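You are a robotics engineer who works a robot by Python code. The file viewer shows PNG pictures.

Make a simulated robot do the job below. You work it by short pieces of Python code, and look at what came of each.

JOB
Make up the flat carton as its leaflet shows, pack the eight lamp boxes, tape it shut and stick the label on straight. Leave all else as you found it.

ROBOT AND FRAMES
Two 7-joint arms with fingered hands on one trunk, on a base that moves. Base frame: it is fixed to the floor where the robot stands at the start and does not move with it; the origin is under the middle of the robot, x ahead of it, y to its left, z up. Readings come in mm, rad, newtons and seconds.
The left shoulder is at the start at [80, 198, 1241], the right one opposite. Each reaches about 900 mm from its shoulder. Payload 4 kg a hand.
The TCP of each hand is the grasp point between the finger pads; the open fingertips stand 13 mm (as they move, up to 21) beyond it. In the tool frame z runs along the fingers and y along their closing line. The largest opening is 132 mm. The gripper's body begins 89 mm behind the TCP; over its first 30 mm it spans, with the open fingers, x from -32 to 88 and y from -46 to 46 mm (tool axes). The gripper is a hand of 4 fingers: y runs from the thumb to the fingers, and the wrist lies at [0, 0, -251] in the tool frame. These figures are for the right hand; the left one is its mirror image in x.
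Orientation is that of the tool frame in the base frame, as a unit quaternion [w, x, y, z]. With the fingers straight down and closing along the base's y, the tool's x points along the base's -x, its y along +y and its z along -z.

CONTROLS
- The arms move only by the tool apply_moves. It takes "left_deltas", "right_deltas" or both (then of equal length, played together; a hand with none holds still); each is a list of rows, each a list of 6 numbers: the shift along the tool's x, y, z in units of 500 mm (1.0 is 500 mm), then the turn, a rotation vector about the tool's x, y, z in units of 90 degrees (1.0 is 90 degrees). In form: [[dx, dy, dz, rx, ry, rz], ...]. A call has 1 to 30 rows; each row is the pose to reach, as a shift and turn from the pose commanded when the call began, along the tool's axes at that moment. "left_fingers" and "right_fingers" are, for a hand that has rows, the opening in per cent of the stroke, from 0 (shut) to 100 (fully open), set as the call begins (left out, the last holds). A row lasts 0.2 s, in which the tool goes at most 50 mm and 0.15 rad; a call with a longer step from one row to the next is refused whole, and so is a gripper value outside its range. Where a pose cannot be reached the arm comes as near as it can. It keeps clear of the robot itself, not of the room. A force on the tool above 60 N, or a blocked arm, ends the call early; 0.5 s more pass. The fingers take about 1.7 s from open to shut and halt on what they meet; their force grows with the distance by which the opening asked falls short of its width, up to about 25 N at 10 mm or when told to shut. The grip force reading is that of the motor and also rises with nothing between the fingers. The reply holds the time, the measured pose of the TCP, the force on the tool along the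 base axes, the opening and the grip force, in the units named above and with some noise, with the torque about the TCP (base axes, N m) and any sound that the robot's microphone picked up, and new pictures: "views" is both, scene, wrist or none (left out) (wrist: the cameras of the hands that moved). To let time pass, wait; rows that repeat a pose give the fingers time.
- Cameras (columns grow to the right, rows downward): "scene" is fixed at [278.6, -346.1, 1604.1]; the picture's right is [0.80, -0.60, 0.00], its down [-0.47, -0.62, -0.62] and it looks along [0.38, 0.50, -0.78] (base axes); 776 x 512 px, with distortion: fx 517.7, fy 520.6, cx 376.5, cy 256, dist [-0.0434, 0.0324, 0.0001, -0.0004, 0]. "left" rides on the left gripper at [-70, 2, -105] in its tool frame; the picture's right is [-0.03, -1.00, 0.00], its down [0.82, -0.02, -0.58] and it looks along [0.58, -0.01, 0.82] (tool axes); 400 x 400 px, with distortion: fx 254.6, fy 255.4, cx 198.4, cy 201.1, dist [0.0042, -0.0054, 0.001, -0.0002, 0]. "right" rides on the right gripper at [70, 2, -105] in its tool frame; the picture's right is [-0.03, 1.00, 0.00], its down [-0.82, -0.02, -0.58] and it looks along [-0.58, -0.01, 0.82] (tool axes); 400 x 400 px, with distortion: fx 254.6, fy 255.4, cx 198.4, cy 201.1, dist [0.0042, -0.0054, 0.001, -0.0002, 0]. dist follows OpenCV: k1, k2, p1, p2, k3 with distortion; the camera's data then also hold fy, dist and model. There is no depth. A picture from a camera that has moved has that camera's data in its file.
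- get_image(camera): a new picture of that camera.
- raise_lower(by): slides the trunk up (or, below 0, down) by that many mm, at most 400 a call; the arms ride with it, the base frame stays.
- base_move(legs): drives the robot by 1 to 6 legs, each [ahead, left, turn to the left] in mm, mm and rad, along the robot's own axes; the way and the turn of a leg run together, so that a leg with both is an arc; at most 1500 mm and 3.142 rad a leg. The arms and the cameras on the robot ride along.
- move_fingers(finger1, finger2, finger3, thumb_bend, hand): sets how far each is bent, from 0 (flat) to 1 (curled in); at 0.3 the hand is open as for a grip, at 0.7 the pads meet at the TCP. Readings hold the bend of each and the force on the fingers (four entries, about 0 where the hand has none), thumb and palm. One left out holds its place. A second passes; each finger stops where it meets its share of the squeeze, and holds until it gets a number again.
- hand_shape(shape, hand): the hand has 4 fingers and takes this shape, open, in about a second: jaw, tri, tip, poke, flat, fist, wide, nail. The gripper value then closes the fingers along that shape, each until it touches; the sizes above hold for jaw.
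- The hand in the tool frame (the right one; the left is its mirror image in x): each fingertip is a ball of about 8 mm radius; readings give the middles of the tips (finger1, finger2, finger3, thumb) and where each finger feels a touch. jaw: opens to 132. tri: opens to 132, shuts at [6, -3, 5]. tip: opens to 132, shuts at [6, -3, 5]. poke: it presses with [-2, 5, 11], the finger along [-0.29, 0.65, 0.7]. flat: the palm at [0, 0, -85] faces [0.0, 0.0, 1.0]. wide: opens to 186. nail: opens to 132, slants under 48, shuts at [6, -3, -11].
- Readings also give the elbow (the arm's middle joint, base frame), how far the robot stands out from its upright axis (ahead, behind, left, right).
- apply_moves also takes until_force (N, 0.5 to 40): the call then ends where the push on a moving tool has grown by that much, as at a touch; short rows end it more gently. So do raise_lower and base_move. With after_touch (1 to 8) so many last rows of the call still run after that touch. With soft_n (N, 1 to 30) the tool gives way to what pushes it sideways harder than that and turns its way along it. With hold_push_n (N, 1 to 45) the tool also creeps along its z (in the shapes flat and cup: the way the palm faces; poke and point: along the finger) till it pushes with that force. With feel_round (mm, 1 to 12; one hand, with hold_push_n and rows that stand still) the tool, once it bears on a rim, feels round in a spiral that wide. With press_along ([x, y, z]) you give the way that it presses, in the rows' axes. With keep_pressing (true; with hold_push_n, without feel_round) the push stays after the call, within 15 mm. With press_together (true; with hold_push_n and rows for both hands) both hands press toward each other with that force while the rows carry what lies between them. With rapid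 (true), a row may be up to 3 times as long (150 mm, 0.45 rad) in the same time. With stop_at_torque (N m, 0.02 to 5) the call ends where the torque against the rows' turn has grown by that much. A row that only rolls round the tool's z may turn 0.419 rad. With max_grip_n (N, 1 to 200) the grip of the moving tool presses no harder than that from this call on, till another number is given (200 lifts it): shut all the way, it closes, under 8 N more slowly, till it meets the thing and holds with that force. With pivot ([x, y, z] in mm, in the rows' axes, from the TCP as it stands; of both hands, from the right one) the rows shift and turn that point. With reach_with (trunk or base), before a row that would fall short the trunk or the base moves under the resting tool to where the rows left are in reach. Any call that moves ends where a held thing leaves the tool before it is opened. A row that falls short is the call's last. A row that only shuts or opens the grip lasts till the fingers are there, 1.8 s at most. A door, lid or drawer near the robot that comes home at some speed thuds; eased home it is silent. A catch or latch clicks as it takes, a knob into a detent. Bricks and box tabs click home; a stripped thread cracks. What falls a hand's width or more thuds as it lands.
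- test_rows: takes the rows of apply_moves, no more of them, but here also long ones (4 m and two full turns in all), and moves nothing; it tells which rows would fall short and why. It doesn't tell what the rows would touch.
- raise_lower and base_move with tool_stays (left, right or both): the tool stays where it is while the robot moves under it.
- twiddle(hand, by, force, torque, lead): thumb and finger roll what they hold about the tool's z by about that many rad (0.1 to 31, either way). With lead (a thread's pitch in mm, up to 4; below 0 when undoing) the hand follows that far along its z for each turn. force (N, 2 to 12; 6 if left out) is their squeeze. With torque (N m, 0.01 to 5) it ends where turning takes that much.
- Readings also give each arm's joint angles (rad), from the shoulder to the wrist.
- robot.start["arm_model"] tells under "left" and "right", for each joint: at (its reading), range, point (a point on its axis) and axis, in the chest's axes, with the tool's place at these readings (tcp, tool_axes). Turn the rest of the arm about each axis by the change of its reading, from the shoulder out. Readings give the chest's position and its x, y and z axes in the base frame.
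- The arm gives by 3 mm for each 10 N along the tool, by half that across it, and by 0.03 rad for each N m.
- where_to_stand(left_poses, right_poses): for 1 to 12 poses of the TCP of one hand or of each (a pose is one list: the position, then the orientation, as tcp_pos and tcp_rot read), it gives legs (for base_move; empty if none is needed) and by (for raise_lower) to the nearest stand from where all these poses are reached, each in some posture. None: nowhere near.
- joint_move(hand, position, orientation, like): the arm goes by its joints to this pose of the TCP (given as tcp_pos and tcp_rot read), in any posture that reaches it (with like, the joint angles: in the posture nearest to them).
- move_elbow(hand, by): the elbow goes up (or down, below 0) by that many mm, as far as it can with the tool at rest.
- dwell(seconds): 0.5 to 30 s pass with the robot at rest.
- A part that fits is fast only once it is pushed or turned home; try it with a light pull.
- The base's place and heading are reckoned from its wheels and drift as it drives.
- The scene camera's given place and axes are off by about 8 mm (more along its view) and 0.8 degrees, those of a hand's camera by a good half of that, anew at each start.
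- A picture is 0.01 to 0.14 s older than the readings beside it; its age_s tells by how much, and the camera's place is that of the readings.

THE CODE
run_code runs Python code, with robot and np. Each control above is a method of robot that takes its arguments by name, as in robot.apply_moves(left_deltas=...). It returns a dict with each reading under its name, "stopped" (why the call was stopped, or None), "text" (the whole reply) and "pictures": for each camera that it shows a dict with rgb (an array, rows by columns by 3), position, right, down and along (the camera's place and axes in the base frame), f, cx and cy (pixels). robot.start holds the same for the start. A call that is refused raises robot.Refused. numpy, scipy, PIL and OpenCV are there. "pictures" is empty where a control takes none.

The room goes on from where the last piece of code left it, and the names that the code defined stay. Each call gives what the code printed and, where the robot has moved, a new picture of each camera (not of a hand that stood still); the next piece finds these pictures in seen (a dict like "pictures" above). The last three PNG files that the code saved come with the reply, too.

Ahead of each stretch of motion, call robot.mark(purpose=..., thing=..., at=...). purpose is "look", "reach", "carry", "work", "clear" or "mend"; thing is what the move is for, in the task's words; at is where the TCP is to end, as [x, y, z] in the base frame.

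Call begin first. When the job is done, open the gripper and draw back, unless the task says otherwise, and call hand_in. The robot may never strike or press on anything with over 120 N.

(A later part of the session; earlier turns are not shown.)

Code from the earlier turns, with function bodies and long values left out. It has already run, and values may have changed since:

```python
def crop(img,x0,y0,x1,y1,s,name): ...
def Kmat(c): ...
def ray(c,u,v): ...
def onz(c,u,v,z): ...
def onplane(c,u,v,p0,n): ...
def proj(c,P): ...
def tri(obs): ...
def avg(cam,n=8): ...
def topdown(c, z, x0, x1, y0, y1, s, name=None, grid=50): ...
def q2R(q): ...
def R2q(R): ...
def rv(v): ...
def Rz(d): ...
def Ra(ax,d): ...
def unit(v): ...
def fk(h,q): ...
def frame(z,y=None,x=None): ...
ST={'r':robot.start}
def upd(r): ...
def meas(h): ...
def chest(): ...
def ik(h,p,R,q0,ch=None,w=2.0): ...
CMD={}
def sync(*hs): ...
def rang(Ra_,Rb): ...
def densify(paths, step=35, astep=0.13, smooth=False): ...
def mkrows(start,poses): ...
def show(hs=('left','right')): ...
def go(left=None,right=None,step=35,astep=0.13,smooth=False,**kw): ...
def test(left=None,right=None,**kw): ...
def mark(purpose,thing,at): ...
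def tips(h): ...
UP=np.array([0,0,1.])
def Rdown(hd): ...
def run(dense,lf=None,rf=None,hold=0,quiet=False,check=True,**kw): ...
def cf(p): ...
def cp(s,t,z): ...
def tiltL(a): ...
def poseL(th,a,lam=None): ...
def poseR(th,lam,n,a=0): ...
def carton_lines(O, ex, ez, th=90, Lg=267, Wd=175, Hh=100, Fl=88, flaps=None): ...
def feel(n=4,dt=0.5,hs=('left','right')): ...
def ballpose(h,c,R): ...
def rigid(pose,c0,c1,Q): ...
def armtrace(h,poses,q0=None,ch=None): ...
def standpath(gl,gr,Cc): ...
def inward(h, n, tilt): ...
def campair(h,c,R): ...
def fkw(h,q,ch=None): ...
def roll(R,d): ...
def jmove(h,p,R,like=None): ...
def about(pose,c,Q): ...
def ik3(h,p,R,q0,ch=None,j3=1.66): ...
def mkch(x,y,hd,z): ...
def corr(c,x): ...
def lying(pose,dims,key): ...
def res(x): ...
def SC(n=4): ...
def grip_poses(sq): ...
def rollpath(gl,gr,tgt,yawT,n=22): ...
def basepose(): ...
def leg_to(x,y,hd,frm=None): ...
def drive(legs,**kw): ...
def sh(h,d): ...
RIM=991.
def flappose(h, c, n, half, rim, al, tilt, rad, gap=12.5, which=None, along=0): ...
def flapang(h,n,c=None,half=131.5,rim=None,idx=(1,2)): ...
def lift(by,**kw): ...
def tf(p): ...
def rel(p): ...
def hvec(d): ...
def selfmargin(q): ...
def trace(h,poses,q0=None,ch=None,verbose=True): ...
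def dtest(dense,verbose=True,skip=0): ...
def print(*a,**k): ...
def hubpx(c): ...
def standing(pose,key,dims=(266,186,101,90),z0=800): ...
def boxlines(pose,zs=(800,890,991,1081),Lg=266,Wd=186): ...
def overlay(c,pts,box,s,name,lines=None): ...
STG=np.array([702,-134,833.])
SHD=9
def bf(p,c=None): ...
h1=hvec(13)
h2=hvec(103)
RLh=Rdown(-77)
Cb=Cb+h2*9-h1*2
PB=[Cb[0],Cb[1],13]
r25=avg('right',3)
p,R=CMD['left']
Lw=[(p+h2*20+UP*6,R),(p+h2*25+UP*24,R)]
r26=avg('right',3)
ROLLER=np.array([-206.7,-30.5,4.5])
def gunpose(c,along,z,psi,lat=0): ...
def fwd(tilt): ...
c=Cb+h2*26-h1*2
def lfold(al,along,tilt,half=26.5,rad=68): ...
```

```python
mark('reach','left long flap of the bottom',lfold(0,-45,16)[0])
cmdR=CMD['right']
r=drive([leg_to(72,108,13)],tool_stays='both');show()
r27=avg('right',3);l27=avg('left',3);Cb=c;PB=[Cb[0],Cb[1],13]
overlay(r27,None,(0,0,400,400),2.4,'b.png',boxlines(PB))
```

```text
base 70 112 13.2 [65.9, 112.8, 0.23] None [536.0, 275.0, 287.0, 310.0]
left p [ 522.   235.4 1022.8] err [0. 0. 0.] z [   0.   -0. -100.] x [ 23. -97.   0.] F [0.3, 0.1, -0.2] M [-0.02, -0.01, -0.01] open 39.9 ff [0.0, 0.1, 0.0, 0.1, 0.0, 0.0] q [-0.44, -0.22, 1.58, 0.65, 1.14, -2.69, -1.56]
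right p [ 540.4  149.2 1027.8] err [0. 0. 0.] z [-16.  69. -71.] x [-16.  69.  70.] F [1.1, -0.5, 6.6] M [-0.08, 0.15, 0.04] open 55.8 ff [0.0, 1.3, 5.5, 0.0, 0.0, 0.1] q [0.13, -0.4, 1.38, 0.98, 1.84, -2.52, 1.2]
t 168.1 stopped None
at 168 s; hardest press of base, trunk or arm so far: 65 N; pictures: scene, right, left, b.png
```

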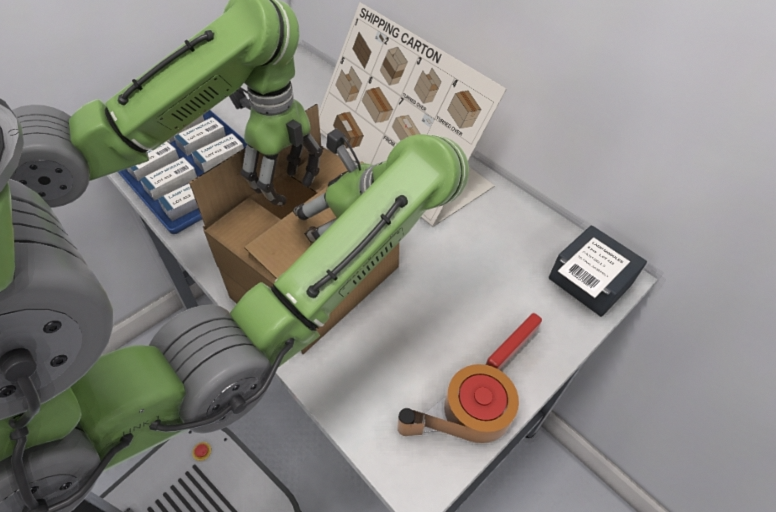

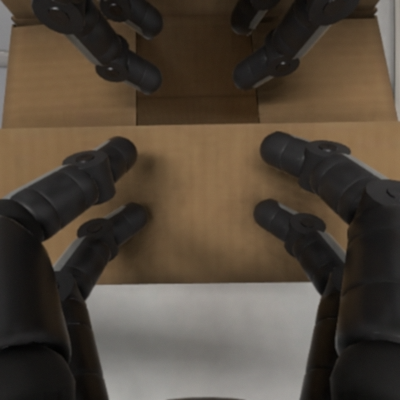

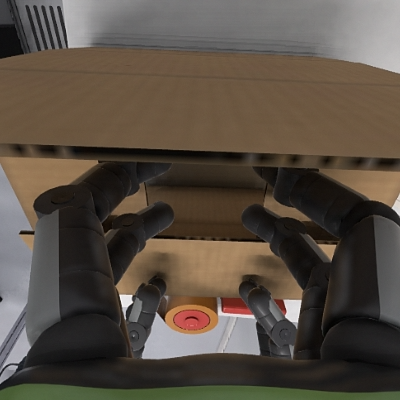

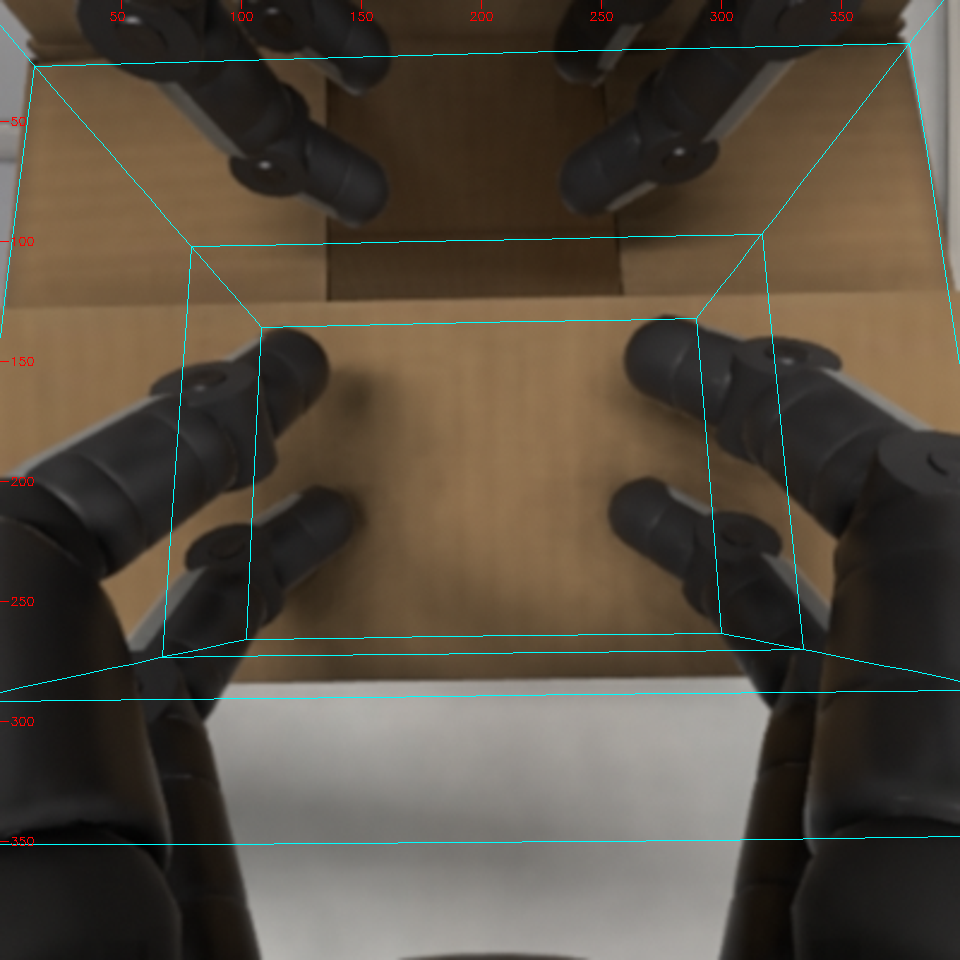

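```python
Cb=Cb+h2*3;c=Cb;PB=[Cb[0],Cb[1],13]
p,R=CMD['left'];pr,Rr_=CMD['right']
Lw=[(p+UP*50,Ra(h2,-9)@Rz(15)@R),(c+h2*60-h1*5+UP*1112,Ra(h2,-22)@Rz(55)@R),(c-h1*22+h2*91+UP*1108,fwd(24)),(c-h1*40+h2*91+UP*1074,fwd(17))]
Rw=[(pr-UP*3,Rr_),(pr-UP*6,Rr_),(pr-UP*8,Rr_),(pr-UP*8,Rr_)]
r=go(Lw,Rw,step=25,astep=0.14,smooth=True,rf=14,hold=1)
l28=avg('left',3);overlay(l28,None,(0,0,400,400),2.4,'a.png',boxlines(PB))
```

```text
left p [ 469.1  272.4 1074.2] err [-1.   0.9  0.2] z [ 29.   6. -96.] x [93. 21. 30.] F [0.3, 0.5, -0.4] M [0.03, 0.01, 0.0] open 39.9 ff [0.0, 0.1, 0.1, 0.0, 0.1, 0.0] q [-0.45, -0.72, 1.67, 1.34, 0.99, -2.68, -0.07]
right p [ 541.8  149.8 1023.6] err [1.4 0.6 3.8] z [-16.  69. -71.] x [-16.  69.  71.] F [-1.8, -1.2, 7.8] M [-0.1, 0.19, 0.02] open 19.3 ff [0.0, 0.0, 7.9, 0.1, 0.0, 0.0] q [0.13, -0.4, 1.39, 0.96, 1.83, -2.5, 1.17]
t 172.3 stopped None
at 172 s; hardest press of base, trunk or arm so far: 65 N; pictures: scene, right, left, a.png
```

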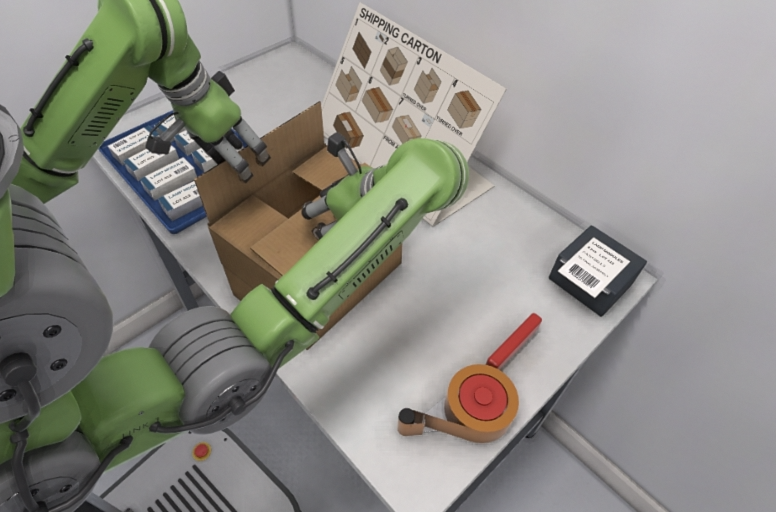

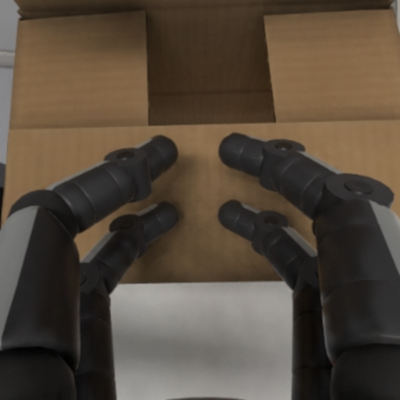

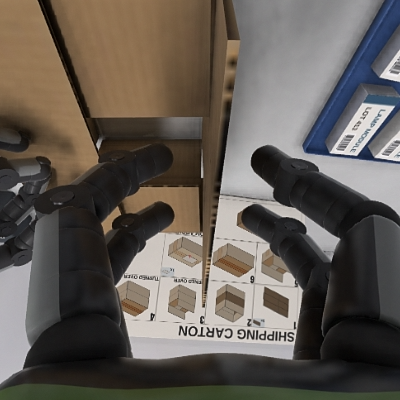

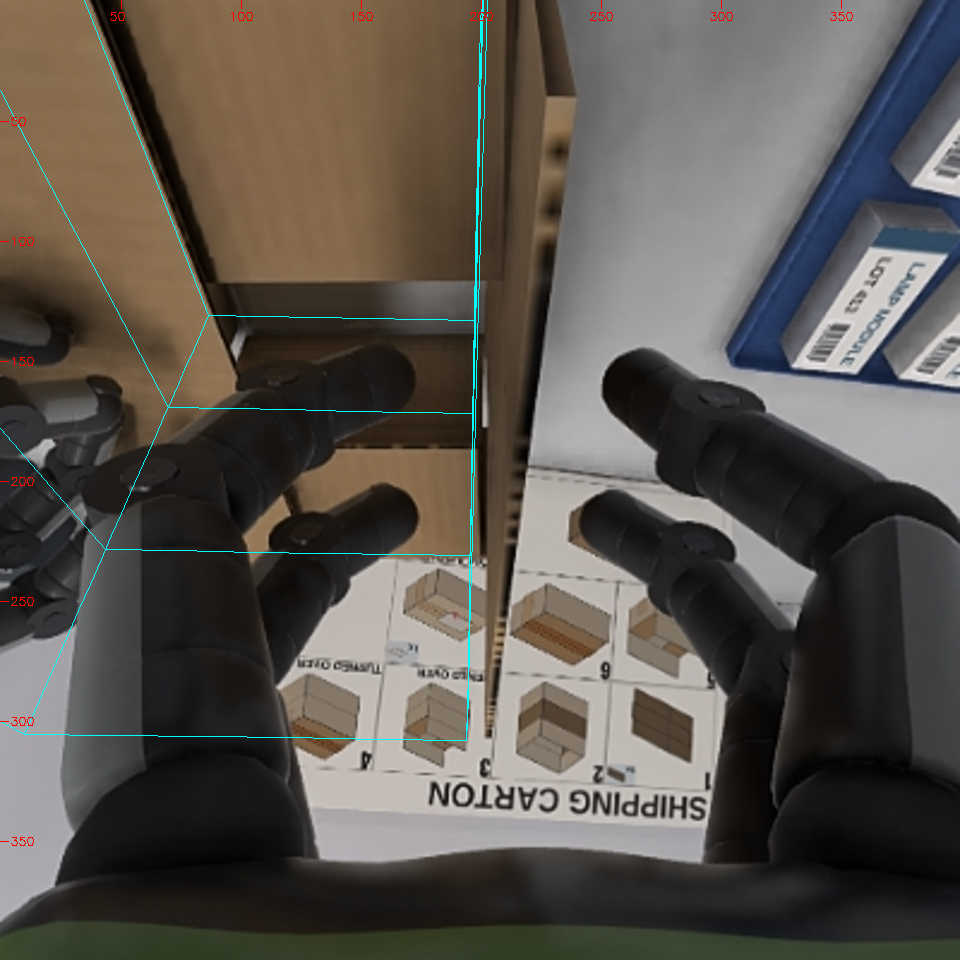

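```python
import inspect
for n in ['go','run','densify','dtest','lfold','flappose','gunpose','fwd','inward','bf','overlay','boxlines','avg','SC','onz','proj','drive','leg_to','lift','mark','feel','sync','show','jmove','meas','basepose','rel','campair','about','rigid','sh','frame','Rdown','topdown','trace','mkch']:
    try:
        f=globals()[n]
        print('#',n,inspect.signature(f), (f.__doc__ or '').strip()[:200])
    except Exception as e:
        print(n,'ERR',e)
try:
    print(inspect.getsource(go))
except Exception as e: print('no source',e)
print(Cb,h1,h2,RIM)
print(meas('left'),meas('right'))
```

```text
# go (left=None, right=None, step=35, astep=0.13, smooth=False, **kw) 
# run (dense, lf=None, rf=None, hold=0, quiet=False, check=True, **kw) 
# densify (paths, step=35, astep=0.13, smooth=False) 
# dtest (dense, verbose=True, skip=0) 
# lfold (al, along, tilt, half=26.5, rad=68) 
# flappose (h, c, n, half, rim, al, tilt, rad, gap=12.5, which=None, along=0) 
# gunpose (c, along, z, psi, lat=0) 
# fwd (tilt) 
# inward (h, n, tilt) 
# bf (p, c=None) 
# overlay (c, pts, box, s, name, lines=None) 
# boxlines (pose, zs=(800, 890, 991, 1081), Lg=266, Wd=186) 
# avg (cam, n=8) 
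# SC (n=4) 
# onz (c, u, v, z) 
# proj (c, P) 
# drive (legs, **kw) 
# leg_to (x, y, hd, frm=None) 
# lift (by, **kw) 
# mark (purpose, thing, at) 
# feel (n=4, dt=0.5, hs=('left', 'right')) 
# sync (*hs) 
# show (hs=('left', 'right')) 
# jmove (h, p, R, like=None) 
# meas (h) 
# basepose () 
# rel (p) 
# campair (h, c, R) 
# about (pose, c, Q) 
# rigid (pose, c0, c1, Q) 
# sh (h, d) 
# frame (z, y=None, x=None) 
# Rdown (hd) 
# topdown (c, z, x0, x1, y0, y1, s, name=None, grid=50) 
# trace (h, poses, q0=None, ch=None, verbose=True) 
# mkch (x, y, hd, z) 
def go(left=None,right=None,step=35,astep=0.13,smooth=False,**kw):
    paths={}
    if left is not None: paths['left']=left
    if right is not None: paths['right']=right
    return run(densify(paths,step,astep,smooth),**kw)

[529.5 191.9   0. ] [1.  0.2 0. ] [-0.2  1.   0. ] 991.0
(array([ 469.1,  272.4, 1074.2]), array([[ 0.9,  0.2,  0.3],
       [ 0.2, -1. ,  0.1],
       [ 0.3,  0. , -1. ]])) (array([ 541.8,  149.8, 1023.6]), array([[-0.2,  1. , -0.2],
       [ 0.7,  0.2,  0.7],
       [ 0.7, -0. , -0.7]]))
at 172 s; hardest press of base, trunk or arm so far: 65 N; pictures: none, as the robot has not moved
```

```python
from PIL import Image
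s=SC(4); l=avg('left',4); r=avg('right',4)
def sv(c,name,k=2,box=None):
    im=Image.fromarray(np.clip(c['rgb'],0,255).astype(np.uint8))
    if box: im=im.crop(box)
    im=im.resize((int(im.width*k),int(im.height*k)),Image.LANCZOS); im.save(name)
sv(s,'s.png',1.6); sv(l,'l.png',2); sv(r,'r.png',2)
show()
```

```text
left p [ 469.1  272.4 1074.2] err [-1.   0.9  0.2] z [ 29.   6. -96.] x [93. 21. 30.] F [0.3, 0.5, -0.4] M [0.03, 0.01, 0.0] open 39.9 ff [0.0, 0.1, 0.1, 0.0, 0.1, 0.0] q [-0.45, -0.72, 1.67, 1.34, 0.99, -2.68, -0.07]
right p [ 541.8  149.8 1023.6] err [1.4 0.6 3.8] z [-16.  69. -71.] x [-16.  69.  71.] F [-1.8, -1.2, 7.8] M [-0.1, 0.19, 0.02] open 19.3 ff [0.0, 0.0, 7.9, 0.1, 0.0, 0.0] q [0.13, -0.4, 1.39, 0.96, 1.83, -2.5, 1.17]
t 172.3 stopped None
at 172 s; hardest press of base, trunk or arm so far: 65 N; pictures: s.png, l.png, r.png
```

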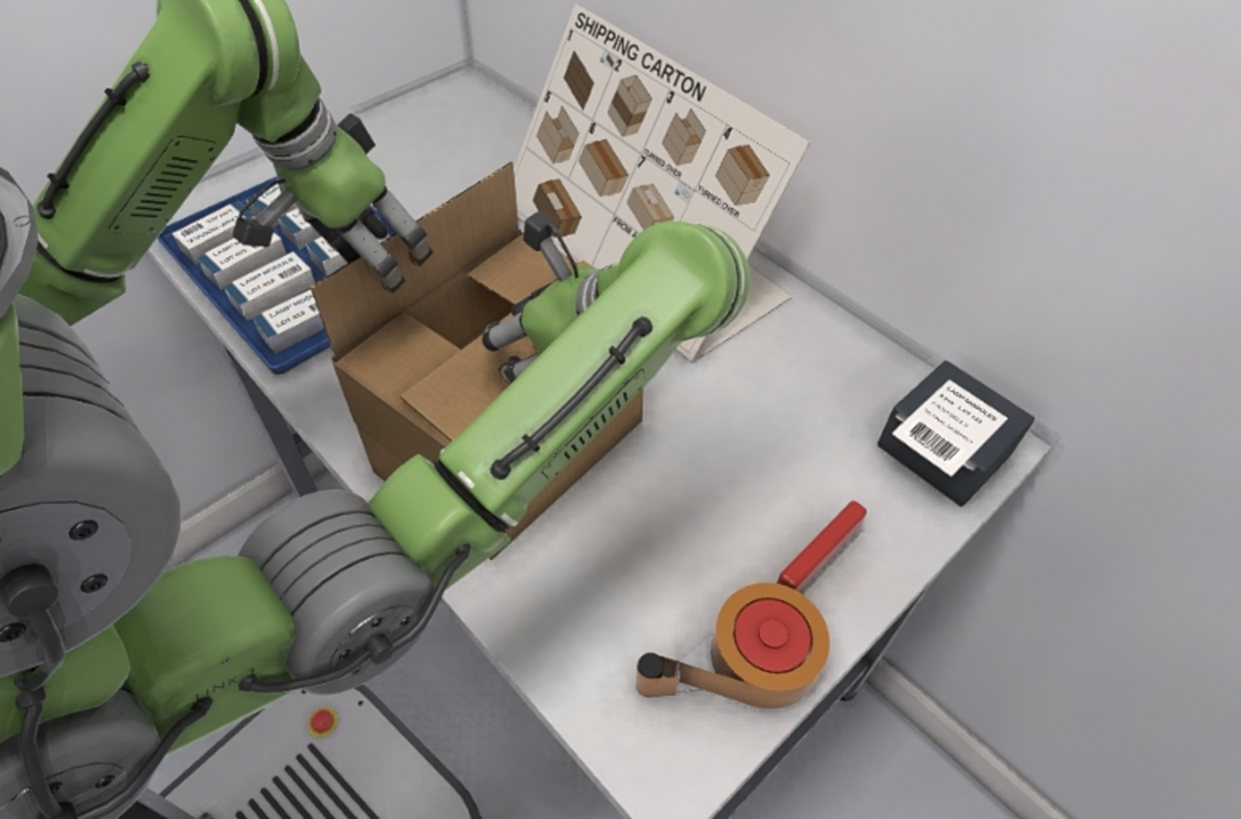

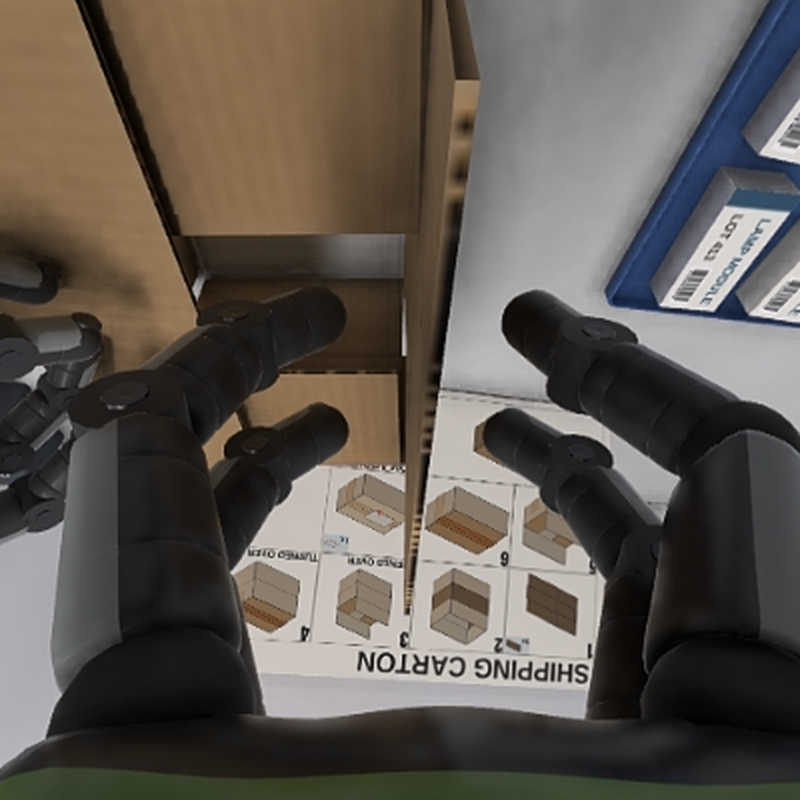

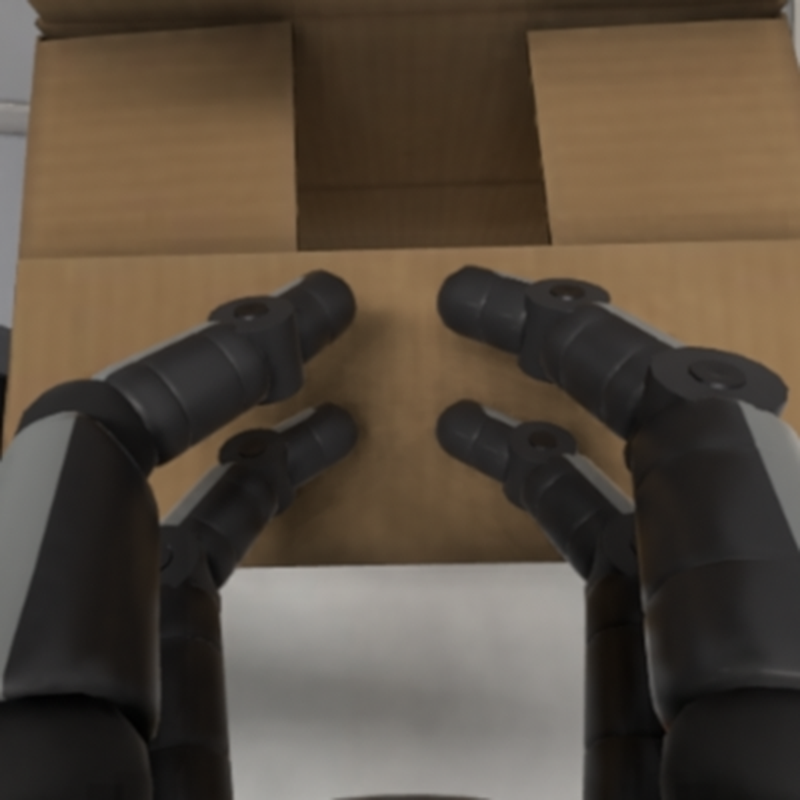

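```python
print(tips('left'),tips('right'))
```

```text
[[ 460.   242.7 1064.2]
 [ 493.4  249.7 1074.8]
 [ 481.9  303.7 1074.2]
 [ 447.   295.9 1063.6]] [[ 554.3  169.5 1032.1]
 [ 560.   144.6 1007.2]
 [ 525.3  136.7 1007. ]
 [ 521.9  161.5 1032.4]]
at 172 s; hardest press of base, trunk or arm so far: 65 N; pictures: none, as the robot has not moved
```

```python
L=boxlines([Cb[0],Cb[1],13],zs=(800,991,1081))
overlay(r,None,(0,0,400,400),2.5,'r.png',L); overlay(l,None,(0,0,400,400),2.5,'l.png',L);
for uv,z in [((19,17),991),((395,7),991),((100,284),993),((300,281),993)]:
    print(uv,bf(onz(r,*uv,z),Cb))
```

```text
(19, 17) [-125.2   93.6  991. ]
(395, 7) [142.6  92.7 991. ]
(100, 284) [-56.4 -91.3 993. ]
(300, 281) [ 60.  -91.2 993. ]
at 172 s; hardest press of base, trunk or arm so far: 65 N; pictures: r.png, l.png
```

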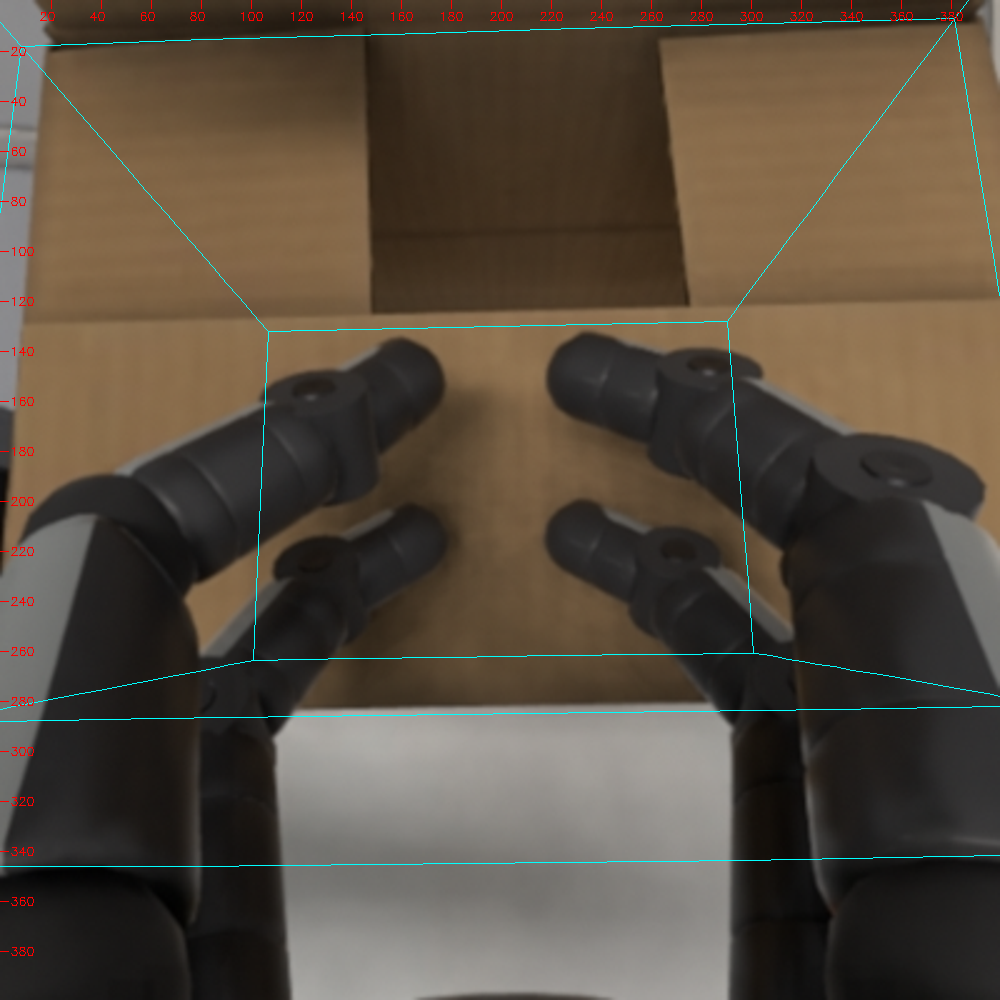

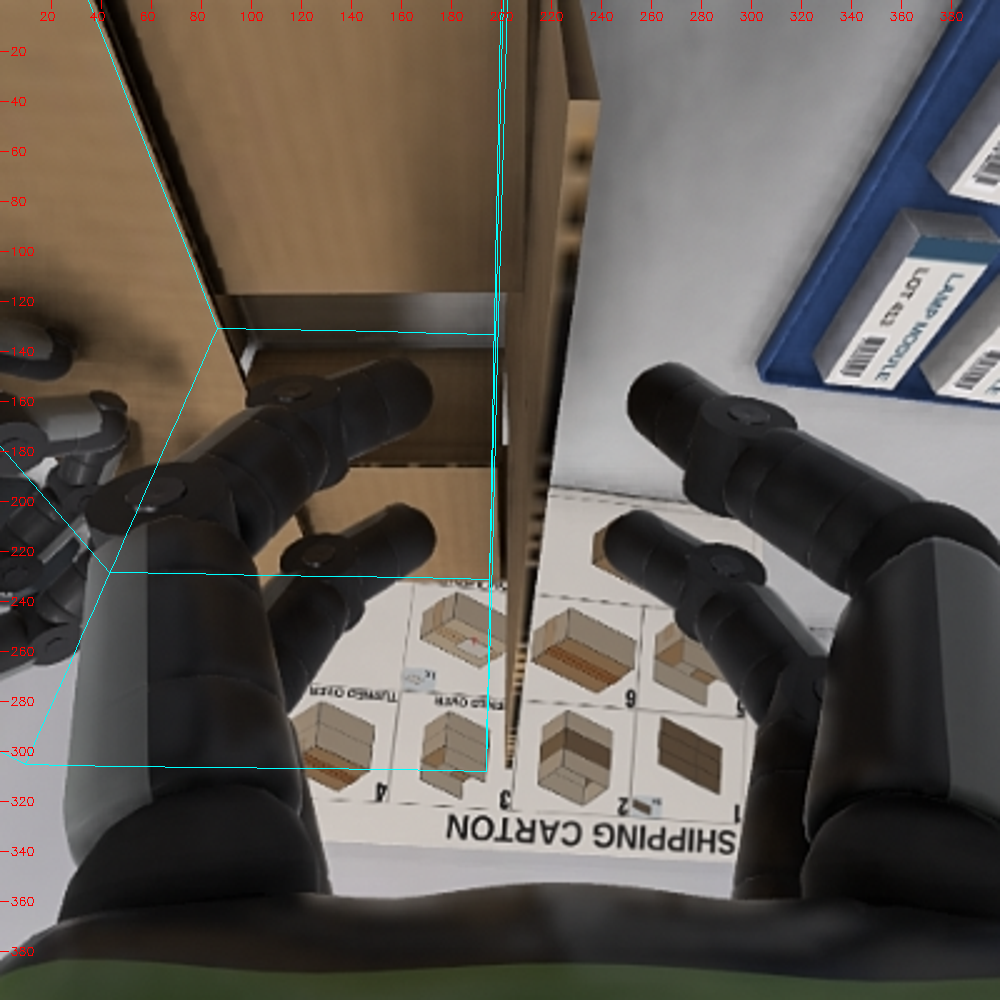

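```python
def ontool(cam,h,u,v,x):
    o,d=ray(cam,u,v);p,R=meas(h);o=R.T@(o-p);d=R.T@d
    return o+d*(x-o[0])/d[0]
for uv in [(124,156),(283,146),(358,186),(35,205)]: print('R',uv,ontool(r,'right',*uv,29))
for uv in [(115,156),(296,164),(62,197),(385,215)]: print('L',uv,ontool(l,'left',*uv,-29))
print(ST['r']['right_fingertips'],ST['r']['left_fingertips'])
print(c,Cb)
```

```text
R (124, 156) [ 29.  -26.7 -19.3]
R (283, 146) [ 29.   33.2 -14.1]
R (358, 186) [ 29.   46.6 -43.4]
R (35, 205) [ 29.  -44.1 -49.1]
L (115, 156) [-29.   29.8 -18.4]
L (296, 164) [-29.  -36.2 -21.4]
L (62, 197) [-29.   37.5 -45.3]
L (385, 215) [-29.  -51.1 -50.5]
[[17.6, 16.7, 5.4], [-18.1, 16.6, 5.1], [-18.1, -19.0, 5.5], [17.5, -16.7, 5.0]] [[-17.7, 26.9, 5.0], [18.0, 27.5, 5.0], [18.5, -27.7, 5.7], [-18.8, -27.8, 5.2]]
[529.5 191.9   0. ] [529.5 191.9   0. ]
at 172 s; hardest press of base, trunk or arm so far: 65 N; pictures: none, as the robot has not moved
```

```python
def handsph(h,p,R,g):
    s=1 if h=='right' else -1;S=[]
    mid=np.interp(g,[8,17,28,74],[40,45,47,62]);dj=np.interp(g,[8,17,28,74],[24,30,35,72])
    for x in (18,-18):
        for y in (1,-1):
            P=np.array([[x,y*g,5],[x,y*dj,-18],[x,y*mid,-47],[x,y*35,-89.]])
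            for a,b in zip(P[:-1],P[1:]):
                for t in np.linspace(0,1,5): S.append([*(a+(b-a)*t),11])
    for z in (-100,-120,-140,-165): S.append([0,0,z,44])
    for z in (-190,-220,-251): S.append([0,0,z,45])
    S.append([s*70,2,-110,24]);S.append([s*50,2,-125,15])
    S=np.array(S,float);S[:,:3]=p+S[:,:3]@R.T
    return S
def clear(A,B):
    d=np.linalg.norm(A[:,None,:3]-B[None,:,:3],axis=2)-A[:,None,3]-B[None,:,3];i=np.unravel_index(d.argmin(),d.shape);return round(d.min(),1),i
Cb=Cb+8.5*h1+1*h2; c=Cb.copy()
Rp=meas('right');SR=handsph('right',*Rp,17)
print(bf(tips('right')[2],Cb),bf(tips('left')[3],Cb))
for al,alo,tl in [(0,-68,17),(20,-70,16),(40,-78,14),(60,-90,12),(75,-98,10),(90,-102,8),(90,-102,4),(90,-108,8),(90,-95,12)]:
    p,R=lfold(al,alo,tl,half=27.5);print(al,alo,tl,clear(handsph('left',p,R,27.5),SR));trace('left',[(p,R)])
```

```text
[ -25.   -53.8 1007. ] [ -65.6  118.9 1063.6]
0 -68 17 (np.float64(63.8), (np.int64(0), np.int64(15)))
left q [ -50  -69  166  130   97 -268   -3] err 0 0.00 m 0.41 elbow [ 151.  309. 1142.] wrist [ 398.  240. 1311.] wloc [349.  49. -26.]
20 -70 16 (np.float64(43.4), (np.int64(0), np.int64(15)))
left q [ -56  -63  166  123  100 -271    6] err 0 0.00 m 0.47 elbow [ 162.  301. 1146.] wrist [ 406.  217. 1312.] wloc [352.  25. -25.]
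40 -78 14 (np.float64(22.6), (np.int64(0), np.int64(16)))
left q [ -62  -59  166  115  101 -272   13] err 0 0.00 m 0.51 elbow [ 167.  295. 1148.] wrist [ 412.  195. 1305.] wloc [352.   3. -31.]
60 -90 12 (np.float64(10.2), (np.int64(0), np.int64(17)))
left q [ -67  -59  166  110   98 -267   14] err 0 0.00 m 0.51 elbow [ 166.  292. 1148.] wrist [ 413.  177. 1291.] wloc [349. -16. -46.]
75 -98 10 (np.float64(7.9), (np.int64(8), np.int64(23)))
left q [ -69  -59  166  105   96 -262   14] err 0 0.00 m 0.51 elbow [ 165.  291. 1148.] wrist [ 416.  168. 1277.] wloc [350. -25. -60.]
90 -102 8 (np.float64(6.4), (np.int64(9), np.int64(23)))
left q [ -69  -59  166   99   93 -255   10] err 0 0.00 m 0.51 elbow [ 165.  291. 1148.] wrist [ 422.  164. 1260.] wloc [355. -30. -76.]
90 -102 4 (np.float64(3.2), (np.int64(9), np.int64(23)))
left q [ -66  -52  166   91  105 -264   16] err 0 0.00 m 0.58 elbow [ 178.  288. 1154.] wrist [ 439.  168. 1261.] wloc [373. -30. -75.]
90 -108 8 (np.float64(11.5), (np.int64(9), np.int64(24)))
left q [ -70  -61  166  102   94 -256   12] err 0 0.00 m 0.49 elbow [ 161.  292. 1147.] wrist [ 416.  163. 1260.] wloc [349. -30. -76.]
90 -95 12 (np.float64(3.4), (np.int64(9), np.int64(23)))
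left q [ -71  -63  166  104   80 -245    2] err 0 0.00 m 0.47 elbow [ 158.  293. 1145.] wrist [ 411.  162. 1259.] wloc [344. -30. -78.]
at 172 s; hardest press of base, trunk or arm so far: 65 N; pictures: none, as the robot has not moved
```

```python
P=[lfold(0,-68,17,27.5),lfold(15,-70,16,27.5),lfold(30,-75,15,27.5)]
mark('work','left long bottom flap of the carton',lfold(90,-104,8,27.5,65)[0])
Rr=sh('right',[0,0,-4])
r_=go(left=P,right=[Rr,Rr,Rr],step=14,hold=2)
```

```text
left p [ 471.   221.4 1067.9] err [-0.3  1.4  1.3] z [ 25.   6. -97.] x [94. 22. 26.] F [-0.6, 3.9, 2.7] M [0.1, 0.01, -0.06] open 40.5 ff [0.0, 0.0, 1.3, 0.1, 3.7, 0.1] q [-0.6, -0.64, 1.68, 1.19, 0.99, -2.71, 0.09]
right p [ 543.   149.2 1019.3] err [2.6 0.  3.5] z [-16.  69. -71.] x [-17.  69.  70.] F [1.2, -2.4, 6.7] M [-0.11, -0.02, 0.0] open 17.9 ff [0.1, 4.0, 3.6, 0.0, 0.0, 0.0] q [0.13, -0.4, 1.38, 0.97, 1.82, -2.49, 1.16]
t 174.5 stopped None
at 175 s; hardest press of base, trunk or arm so far: 65 N; pictures: scene, right, left
```

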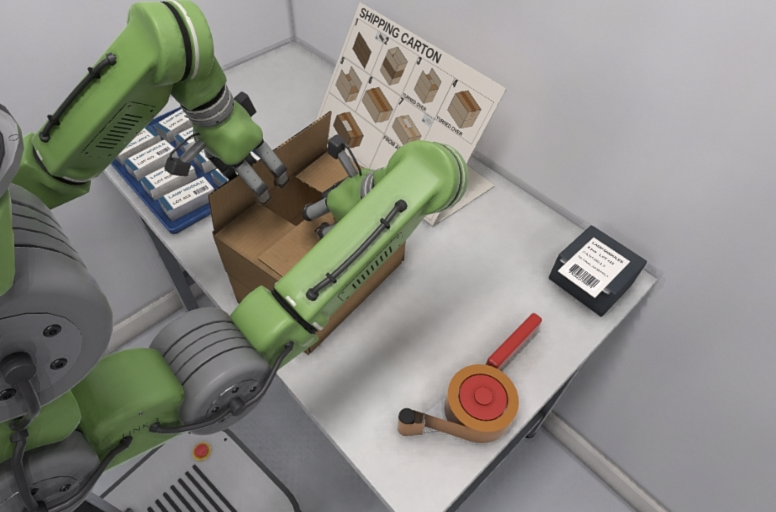

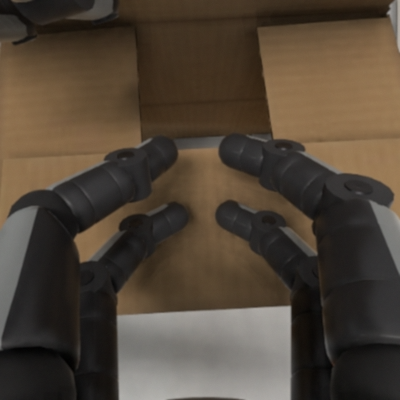

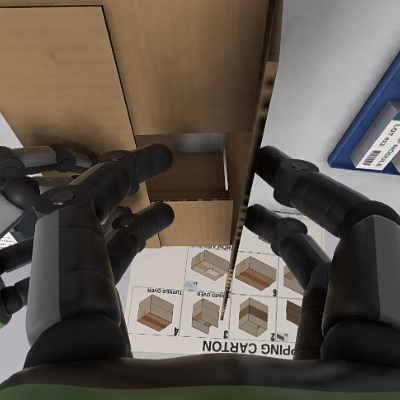

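```python
s=SC(4); l=avg('left',4); r=avg('right',4)
L=boxlines([Cb[0],Cb[1],13],zs=(800,890,991))
overlay(r,None,(0,0,400,400),2.5,'r.png',L); overlay(l,None,(0,0,400,400),2.5,'l.png',L);overlay(s,None,(180,90,440,370),4,'s.png',L);
```

```text
at 175 s; hardest press of base, trunk or arm so far: 65 N; pictures: r.png, l.png, s.png
```

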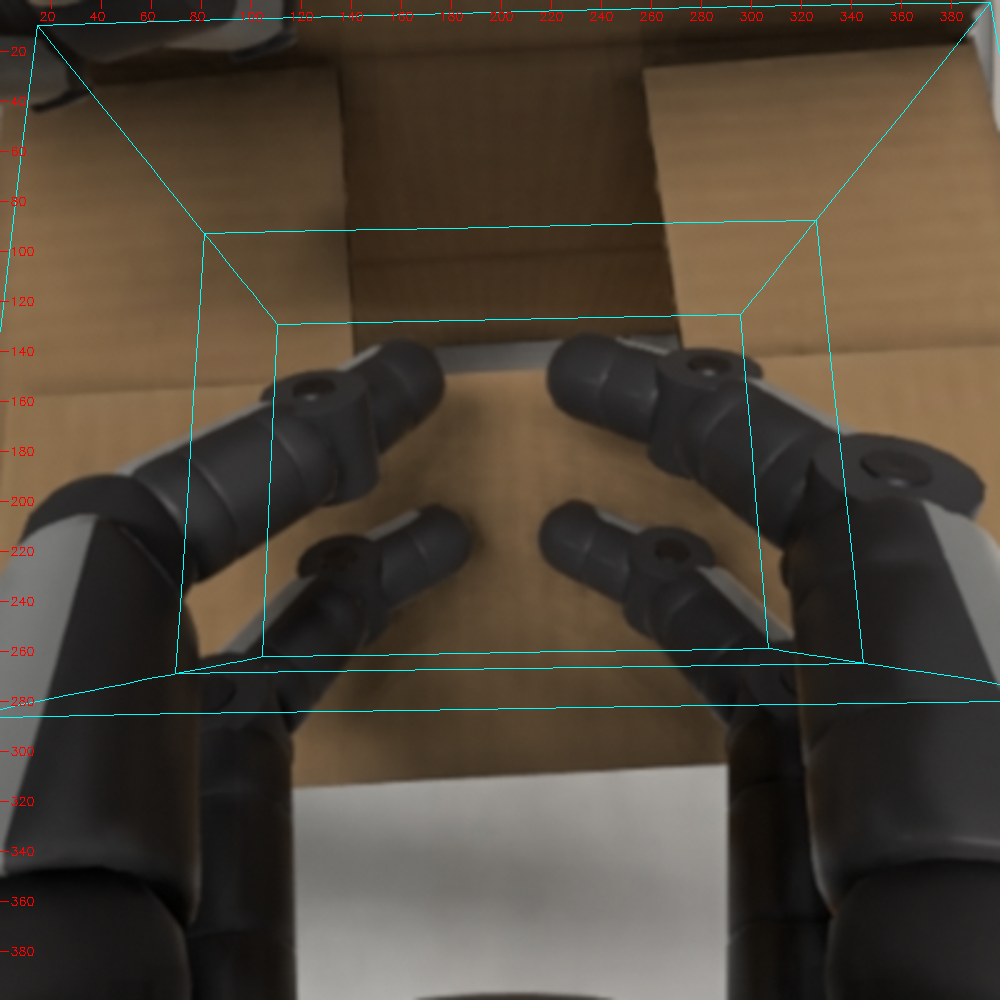

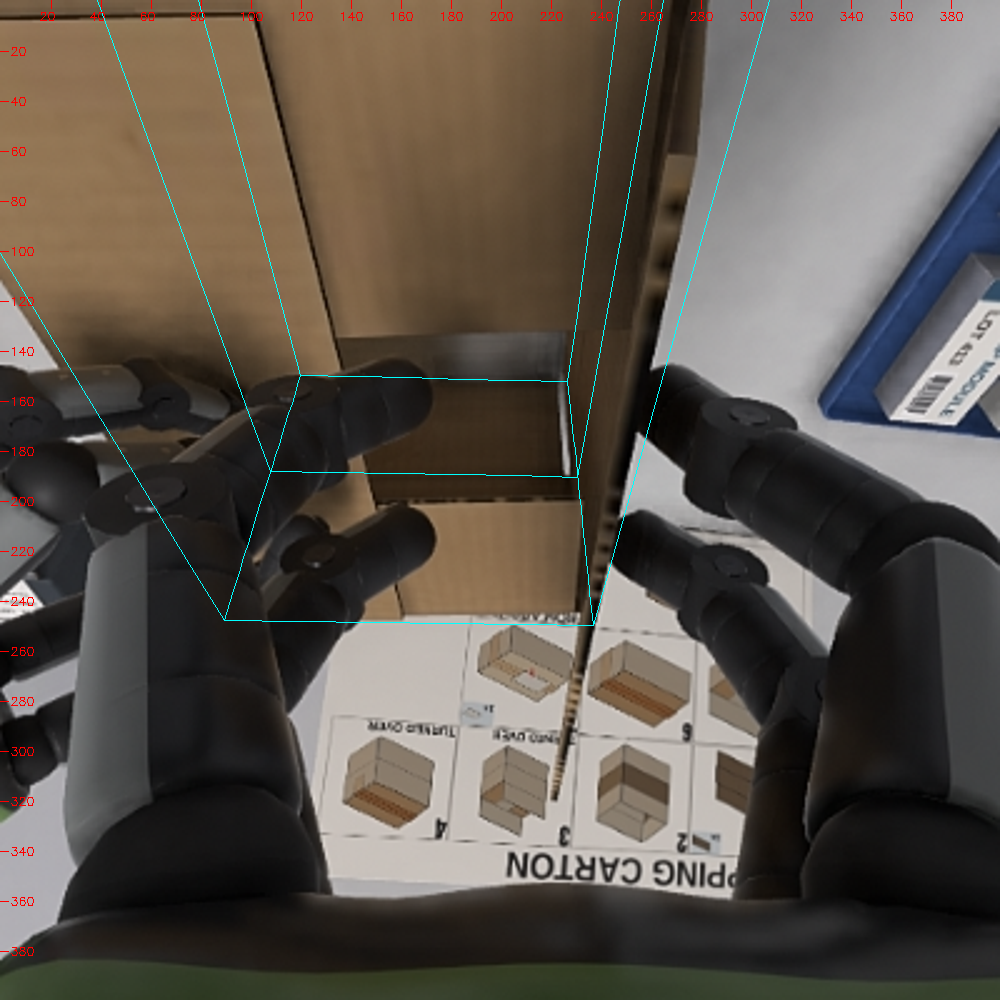

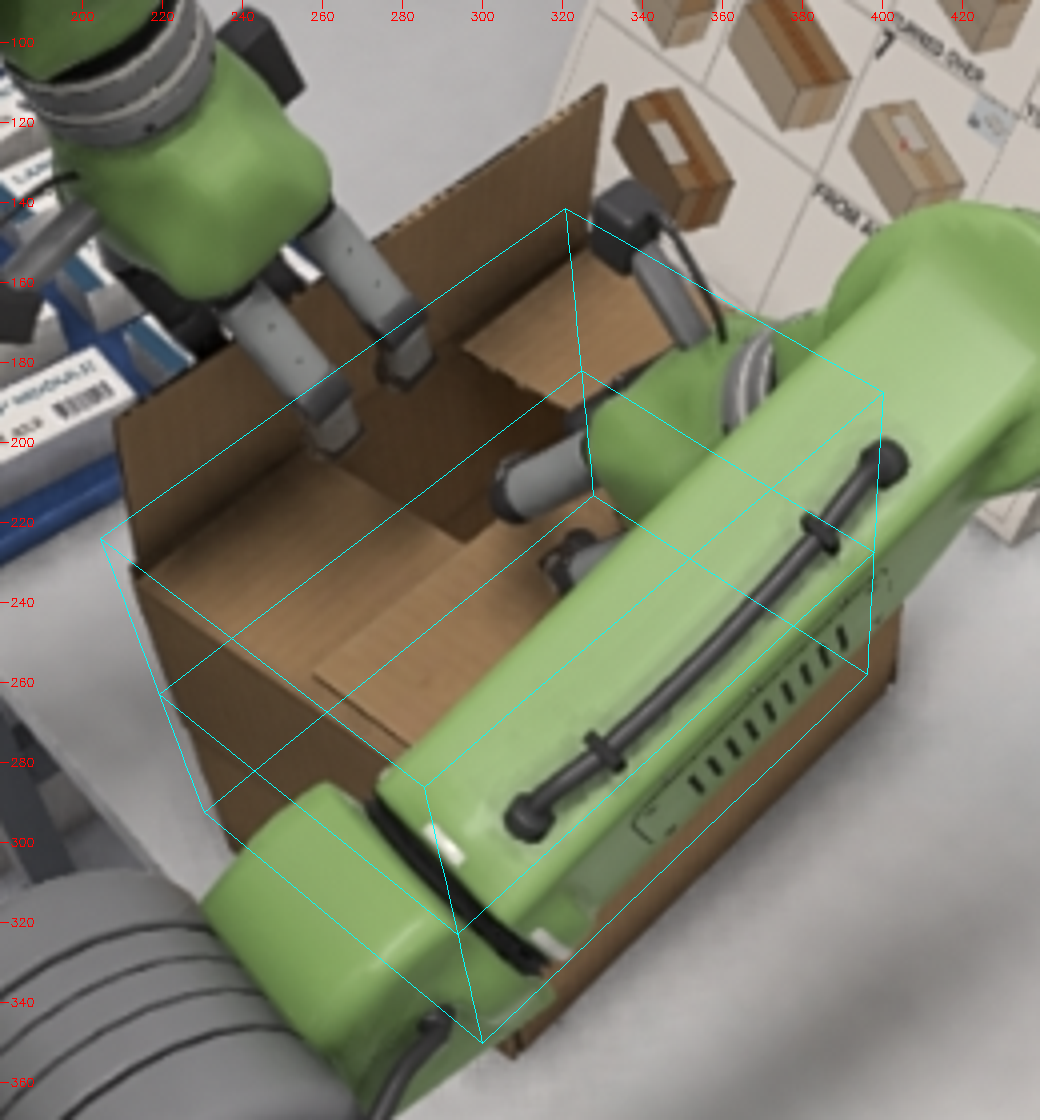

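```python
for uv,z in [((388,15),991),((134,22),991),((118,315),993),((290,305),993),((0,157),994),((399,137),994)]:
    print(uv,bf(onz(r,*uv,z),Cb))
mark('work','right long bottom flap of the carton',sh('right',[0,0,-4])[0])
r_=go(right=[sh('right',[0,0,-4])],step=4,hold=2); print(tips('right'))
```

```text
(388, 15) [126.   81.4 991. ]
(134, 22) [-48.5  80.3 991. ]
(118, 315) [ -52.1 -109.1  993. ]
(290, 305) [  44.1 -105.1  993. ]
(0, 157) [-128.3  -15.9  994. ]
(399, 137) [117.9  -8.1 994. ]
right p [ 543.3  148.8 1018.9] err [ 2.9 -0.4  7.1] z [-15.  69. -71.] x [-17.  69.  71.] F [1.3, -2.7, 14.0] M [-0.15, -0.02, 0.0] open 18.9 ff [0.0, 6.4, 7.4, 0.0, 0.0, 0.1] q [0.14, -0.4, 1.37, 0.97, 1.81, -2.49, 1.15]
t 175.5 stopped None
[[ 555.8  168.4 1027.7]
 [ 561.2  143.1 1002.5]
 [ 530.1  136.2 1002.7]
 [ 523.3  160.5 1027.5]]
at 176 s; hardest press of base, trunk or arm so far: 65 N; pictures: scene
```

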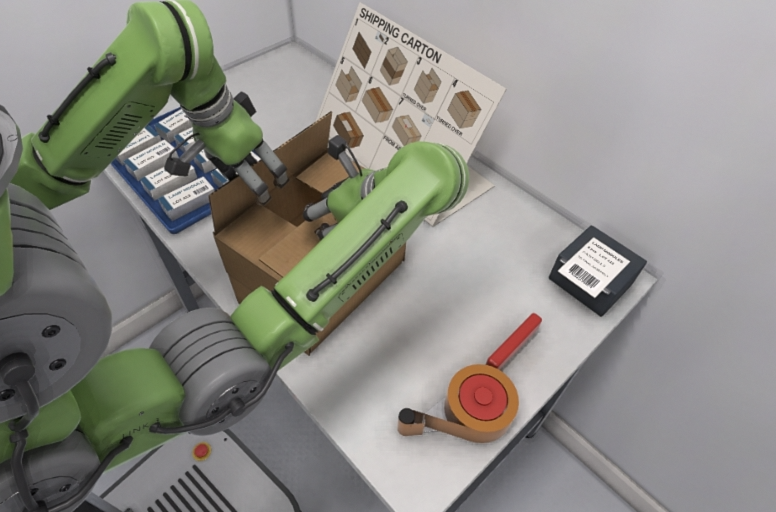

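```python
Cb=Cb-7*h1-14*h2; c=Cb.copy(); YAW=15; h1=hvec(YAW); h2=hvec(YAW+90)
SR=handsph('right',*meas('right'),17)
print([bf(t,Cb) for t in tips('right')],[bf(t,Cb) for t in tips('left')])
plan=[(30,-71,15,66),(45,-77,13,66),(60,-85,11,66),(75,-92,9,65),(90,-98,7,65)]
for al,alo,tl,rad in plan:
    p,R=lfold(al,alo,tl,27.5,rad);print(al,clear(handsph('left',p,R,27.5),SR))
P=[lfold(al,alo,tl,27.5,rad) for al,alo,tl,rad in plan[:3]]
mark('work','left long bottom flap of the carton',lfold(90,-98,7,27.5,65)[0])
r_=go(left=P,step=12,hold=1); show(('right',))
```

```text
[array([  18.2,  -16.4, 1027.7]), array([  16.9,  -42.3, 1002.5]), array([ -14.9,  -40.9, 1002.7]), array([ -15.2,  -15.6, 1027.5])] [array([ -66.9,   30.3, 1058.7]), array([ -32.5,   28.5, 1067.9]), array([ -30.3,   83.4, 1068.6]), array([ -66.1,   83.8, 1058.4])]
30 (np.float64(26.3), (np.int64(0), np.int64(17)))
45 (np.float64(11.3), (np.int64(0), np.int64(18)))
60 (np.float64(3.9), (np.int64(2), np.int64(21)))
75 (np.float64(0.3), (np.int64(8), np.int64(24)))
90 (np.float64(2.2), (np.int64(9), np.int64(24)))
left p [ 465.   175.6 1044.2] err [0.2 1.8 0.4] z [ 19.   5. -98.] x [95. 25. 20.] F [1.3, 5.2, 3.8] M [0.18, 0.11, -0.19] open 39.9 ff [0.0, 0.0, 0.0, 0.0, 6.4, 0.0] q [-0.71, -0.55, 1.67, 1.02, 0.98, -2.68, 0.22]
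t 177.4 stopped None
right p [ 543.2  148.2 1019.9] err [ 2.8 -1.   8.1] z [-16.  68. -71.] x [-17.  69.  70.] F [0.4, -4.9, 13.9] M [-0.26, 0.01, 0.02] open 18.3 ff [0.1, 4.7, 9.9, 0.0, 0.0, 0.0] q [0.14, -0.4, 1.38, 0.96, 1.82, -2.49, 1.15]
t 177.4 stopped None
at 177 s; hardest press of base, trunk or arm so far: 65 N; pictures: scene, left
```

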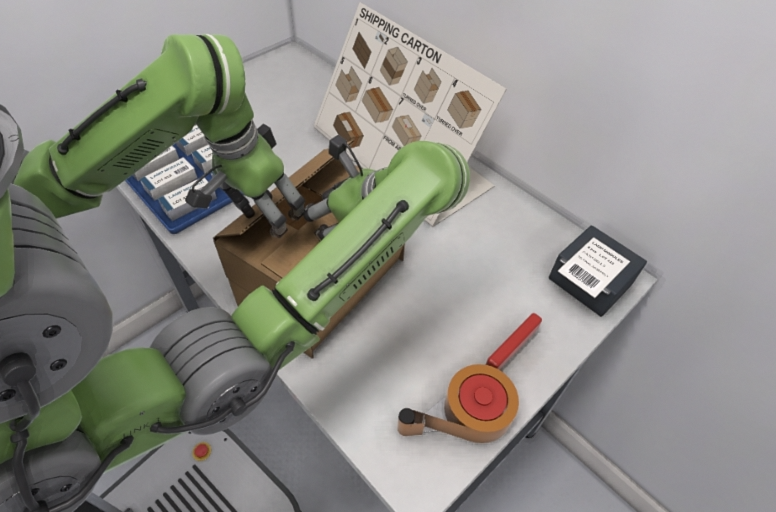

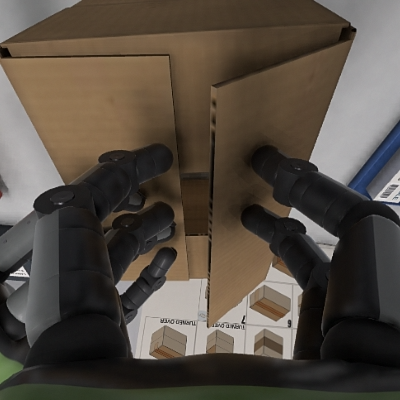

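```python
s=SC(4); l=avg('left',4); r=avg('right',4)
L=boxlines([Cb[0],Cb[1],YAW],zs=(800,890,992))
overlay(r,None,(0,0,400,400),2.5,'r.png',L); overlay(l,None,(0,0,400,400),2.5,'l.png',L);overlay(s,None,(180,90,440,370),4,'s.png',L);
SR=handsph('right',*meas('right'),17)
for al,alo,tl,rad in [(75,-98,9,65),(75,-100,11,65),(90,-104,7,65),(90,-106,7,65),(90,-106,10,65)]:
    p,R=lfold(al,alo,tl,27.5,rad);print(al,clear(handsph('left',p,R,27.5),SR))
```

```text
75 (np.float64(5.5), (np.int64(8), np.int64(24)))
75 (np.float64(8.6), (np.int64(7), np.int64(24)))
90 (np.float64(8.3), (np.int64(9), np.int64(24)))
90 (np.float64(10.3), (np.int64(9), np.int64(24)))
90 (np.float64(13.0), (np.int64(9), np.int64(24)))
at 177 s; hardest press of base, trunk or arm so far: 65 N; pictures: r.png, l.png, s.png
```

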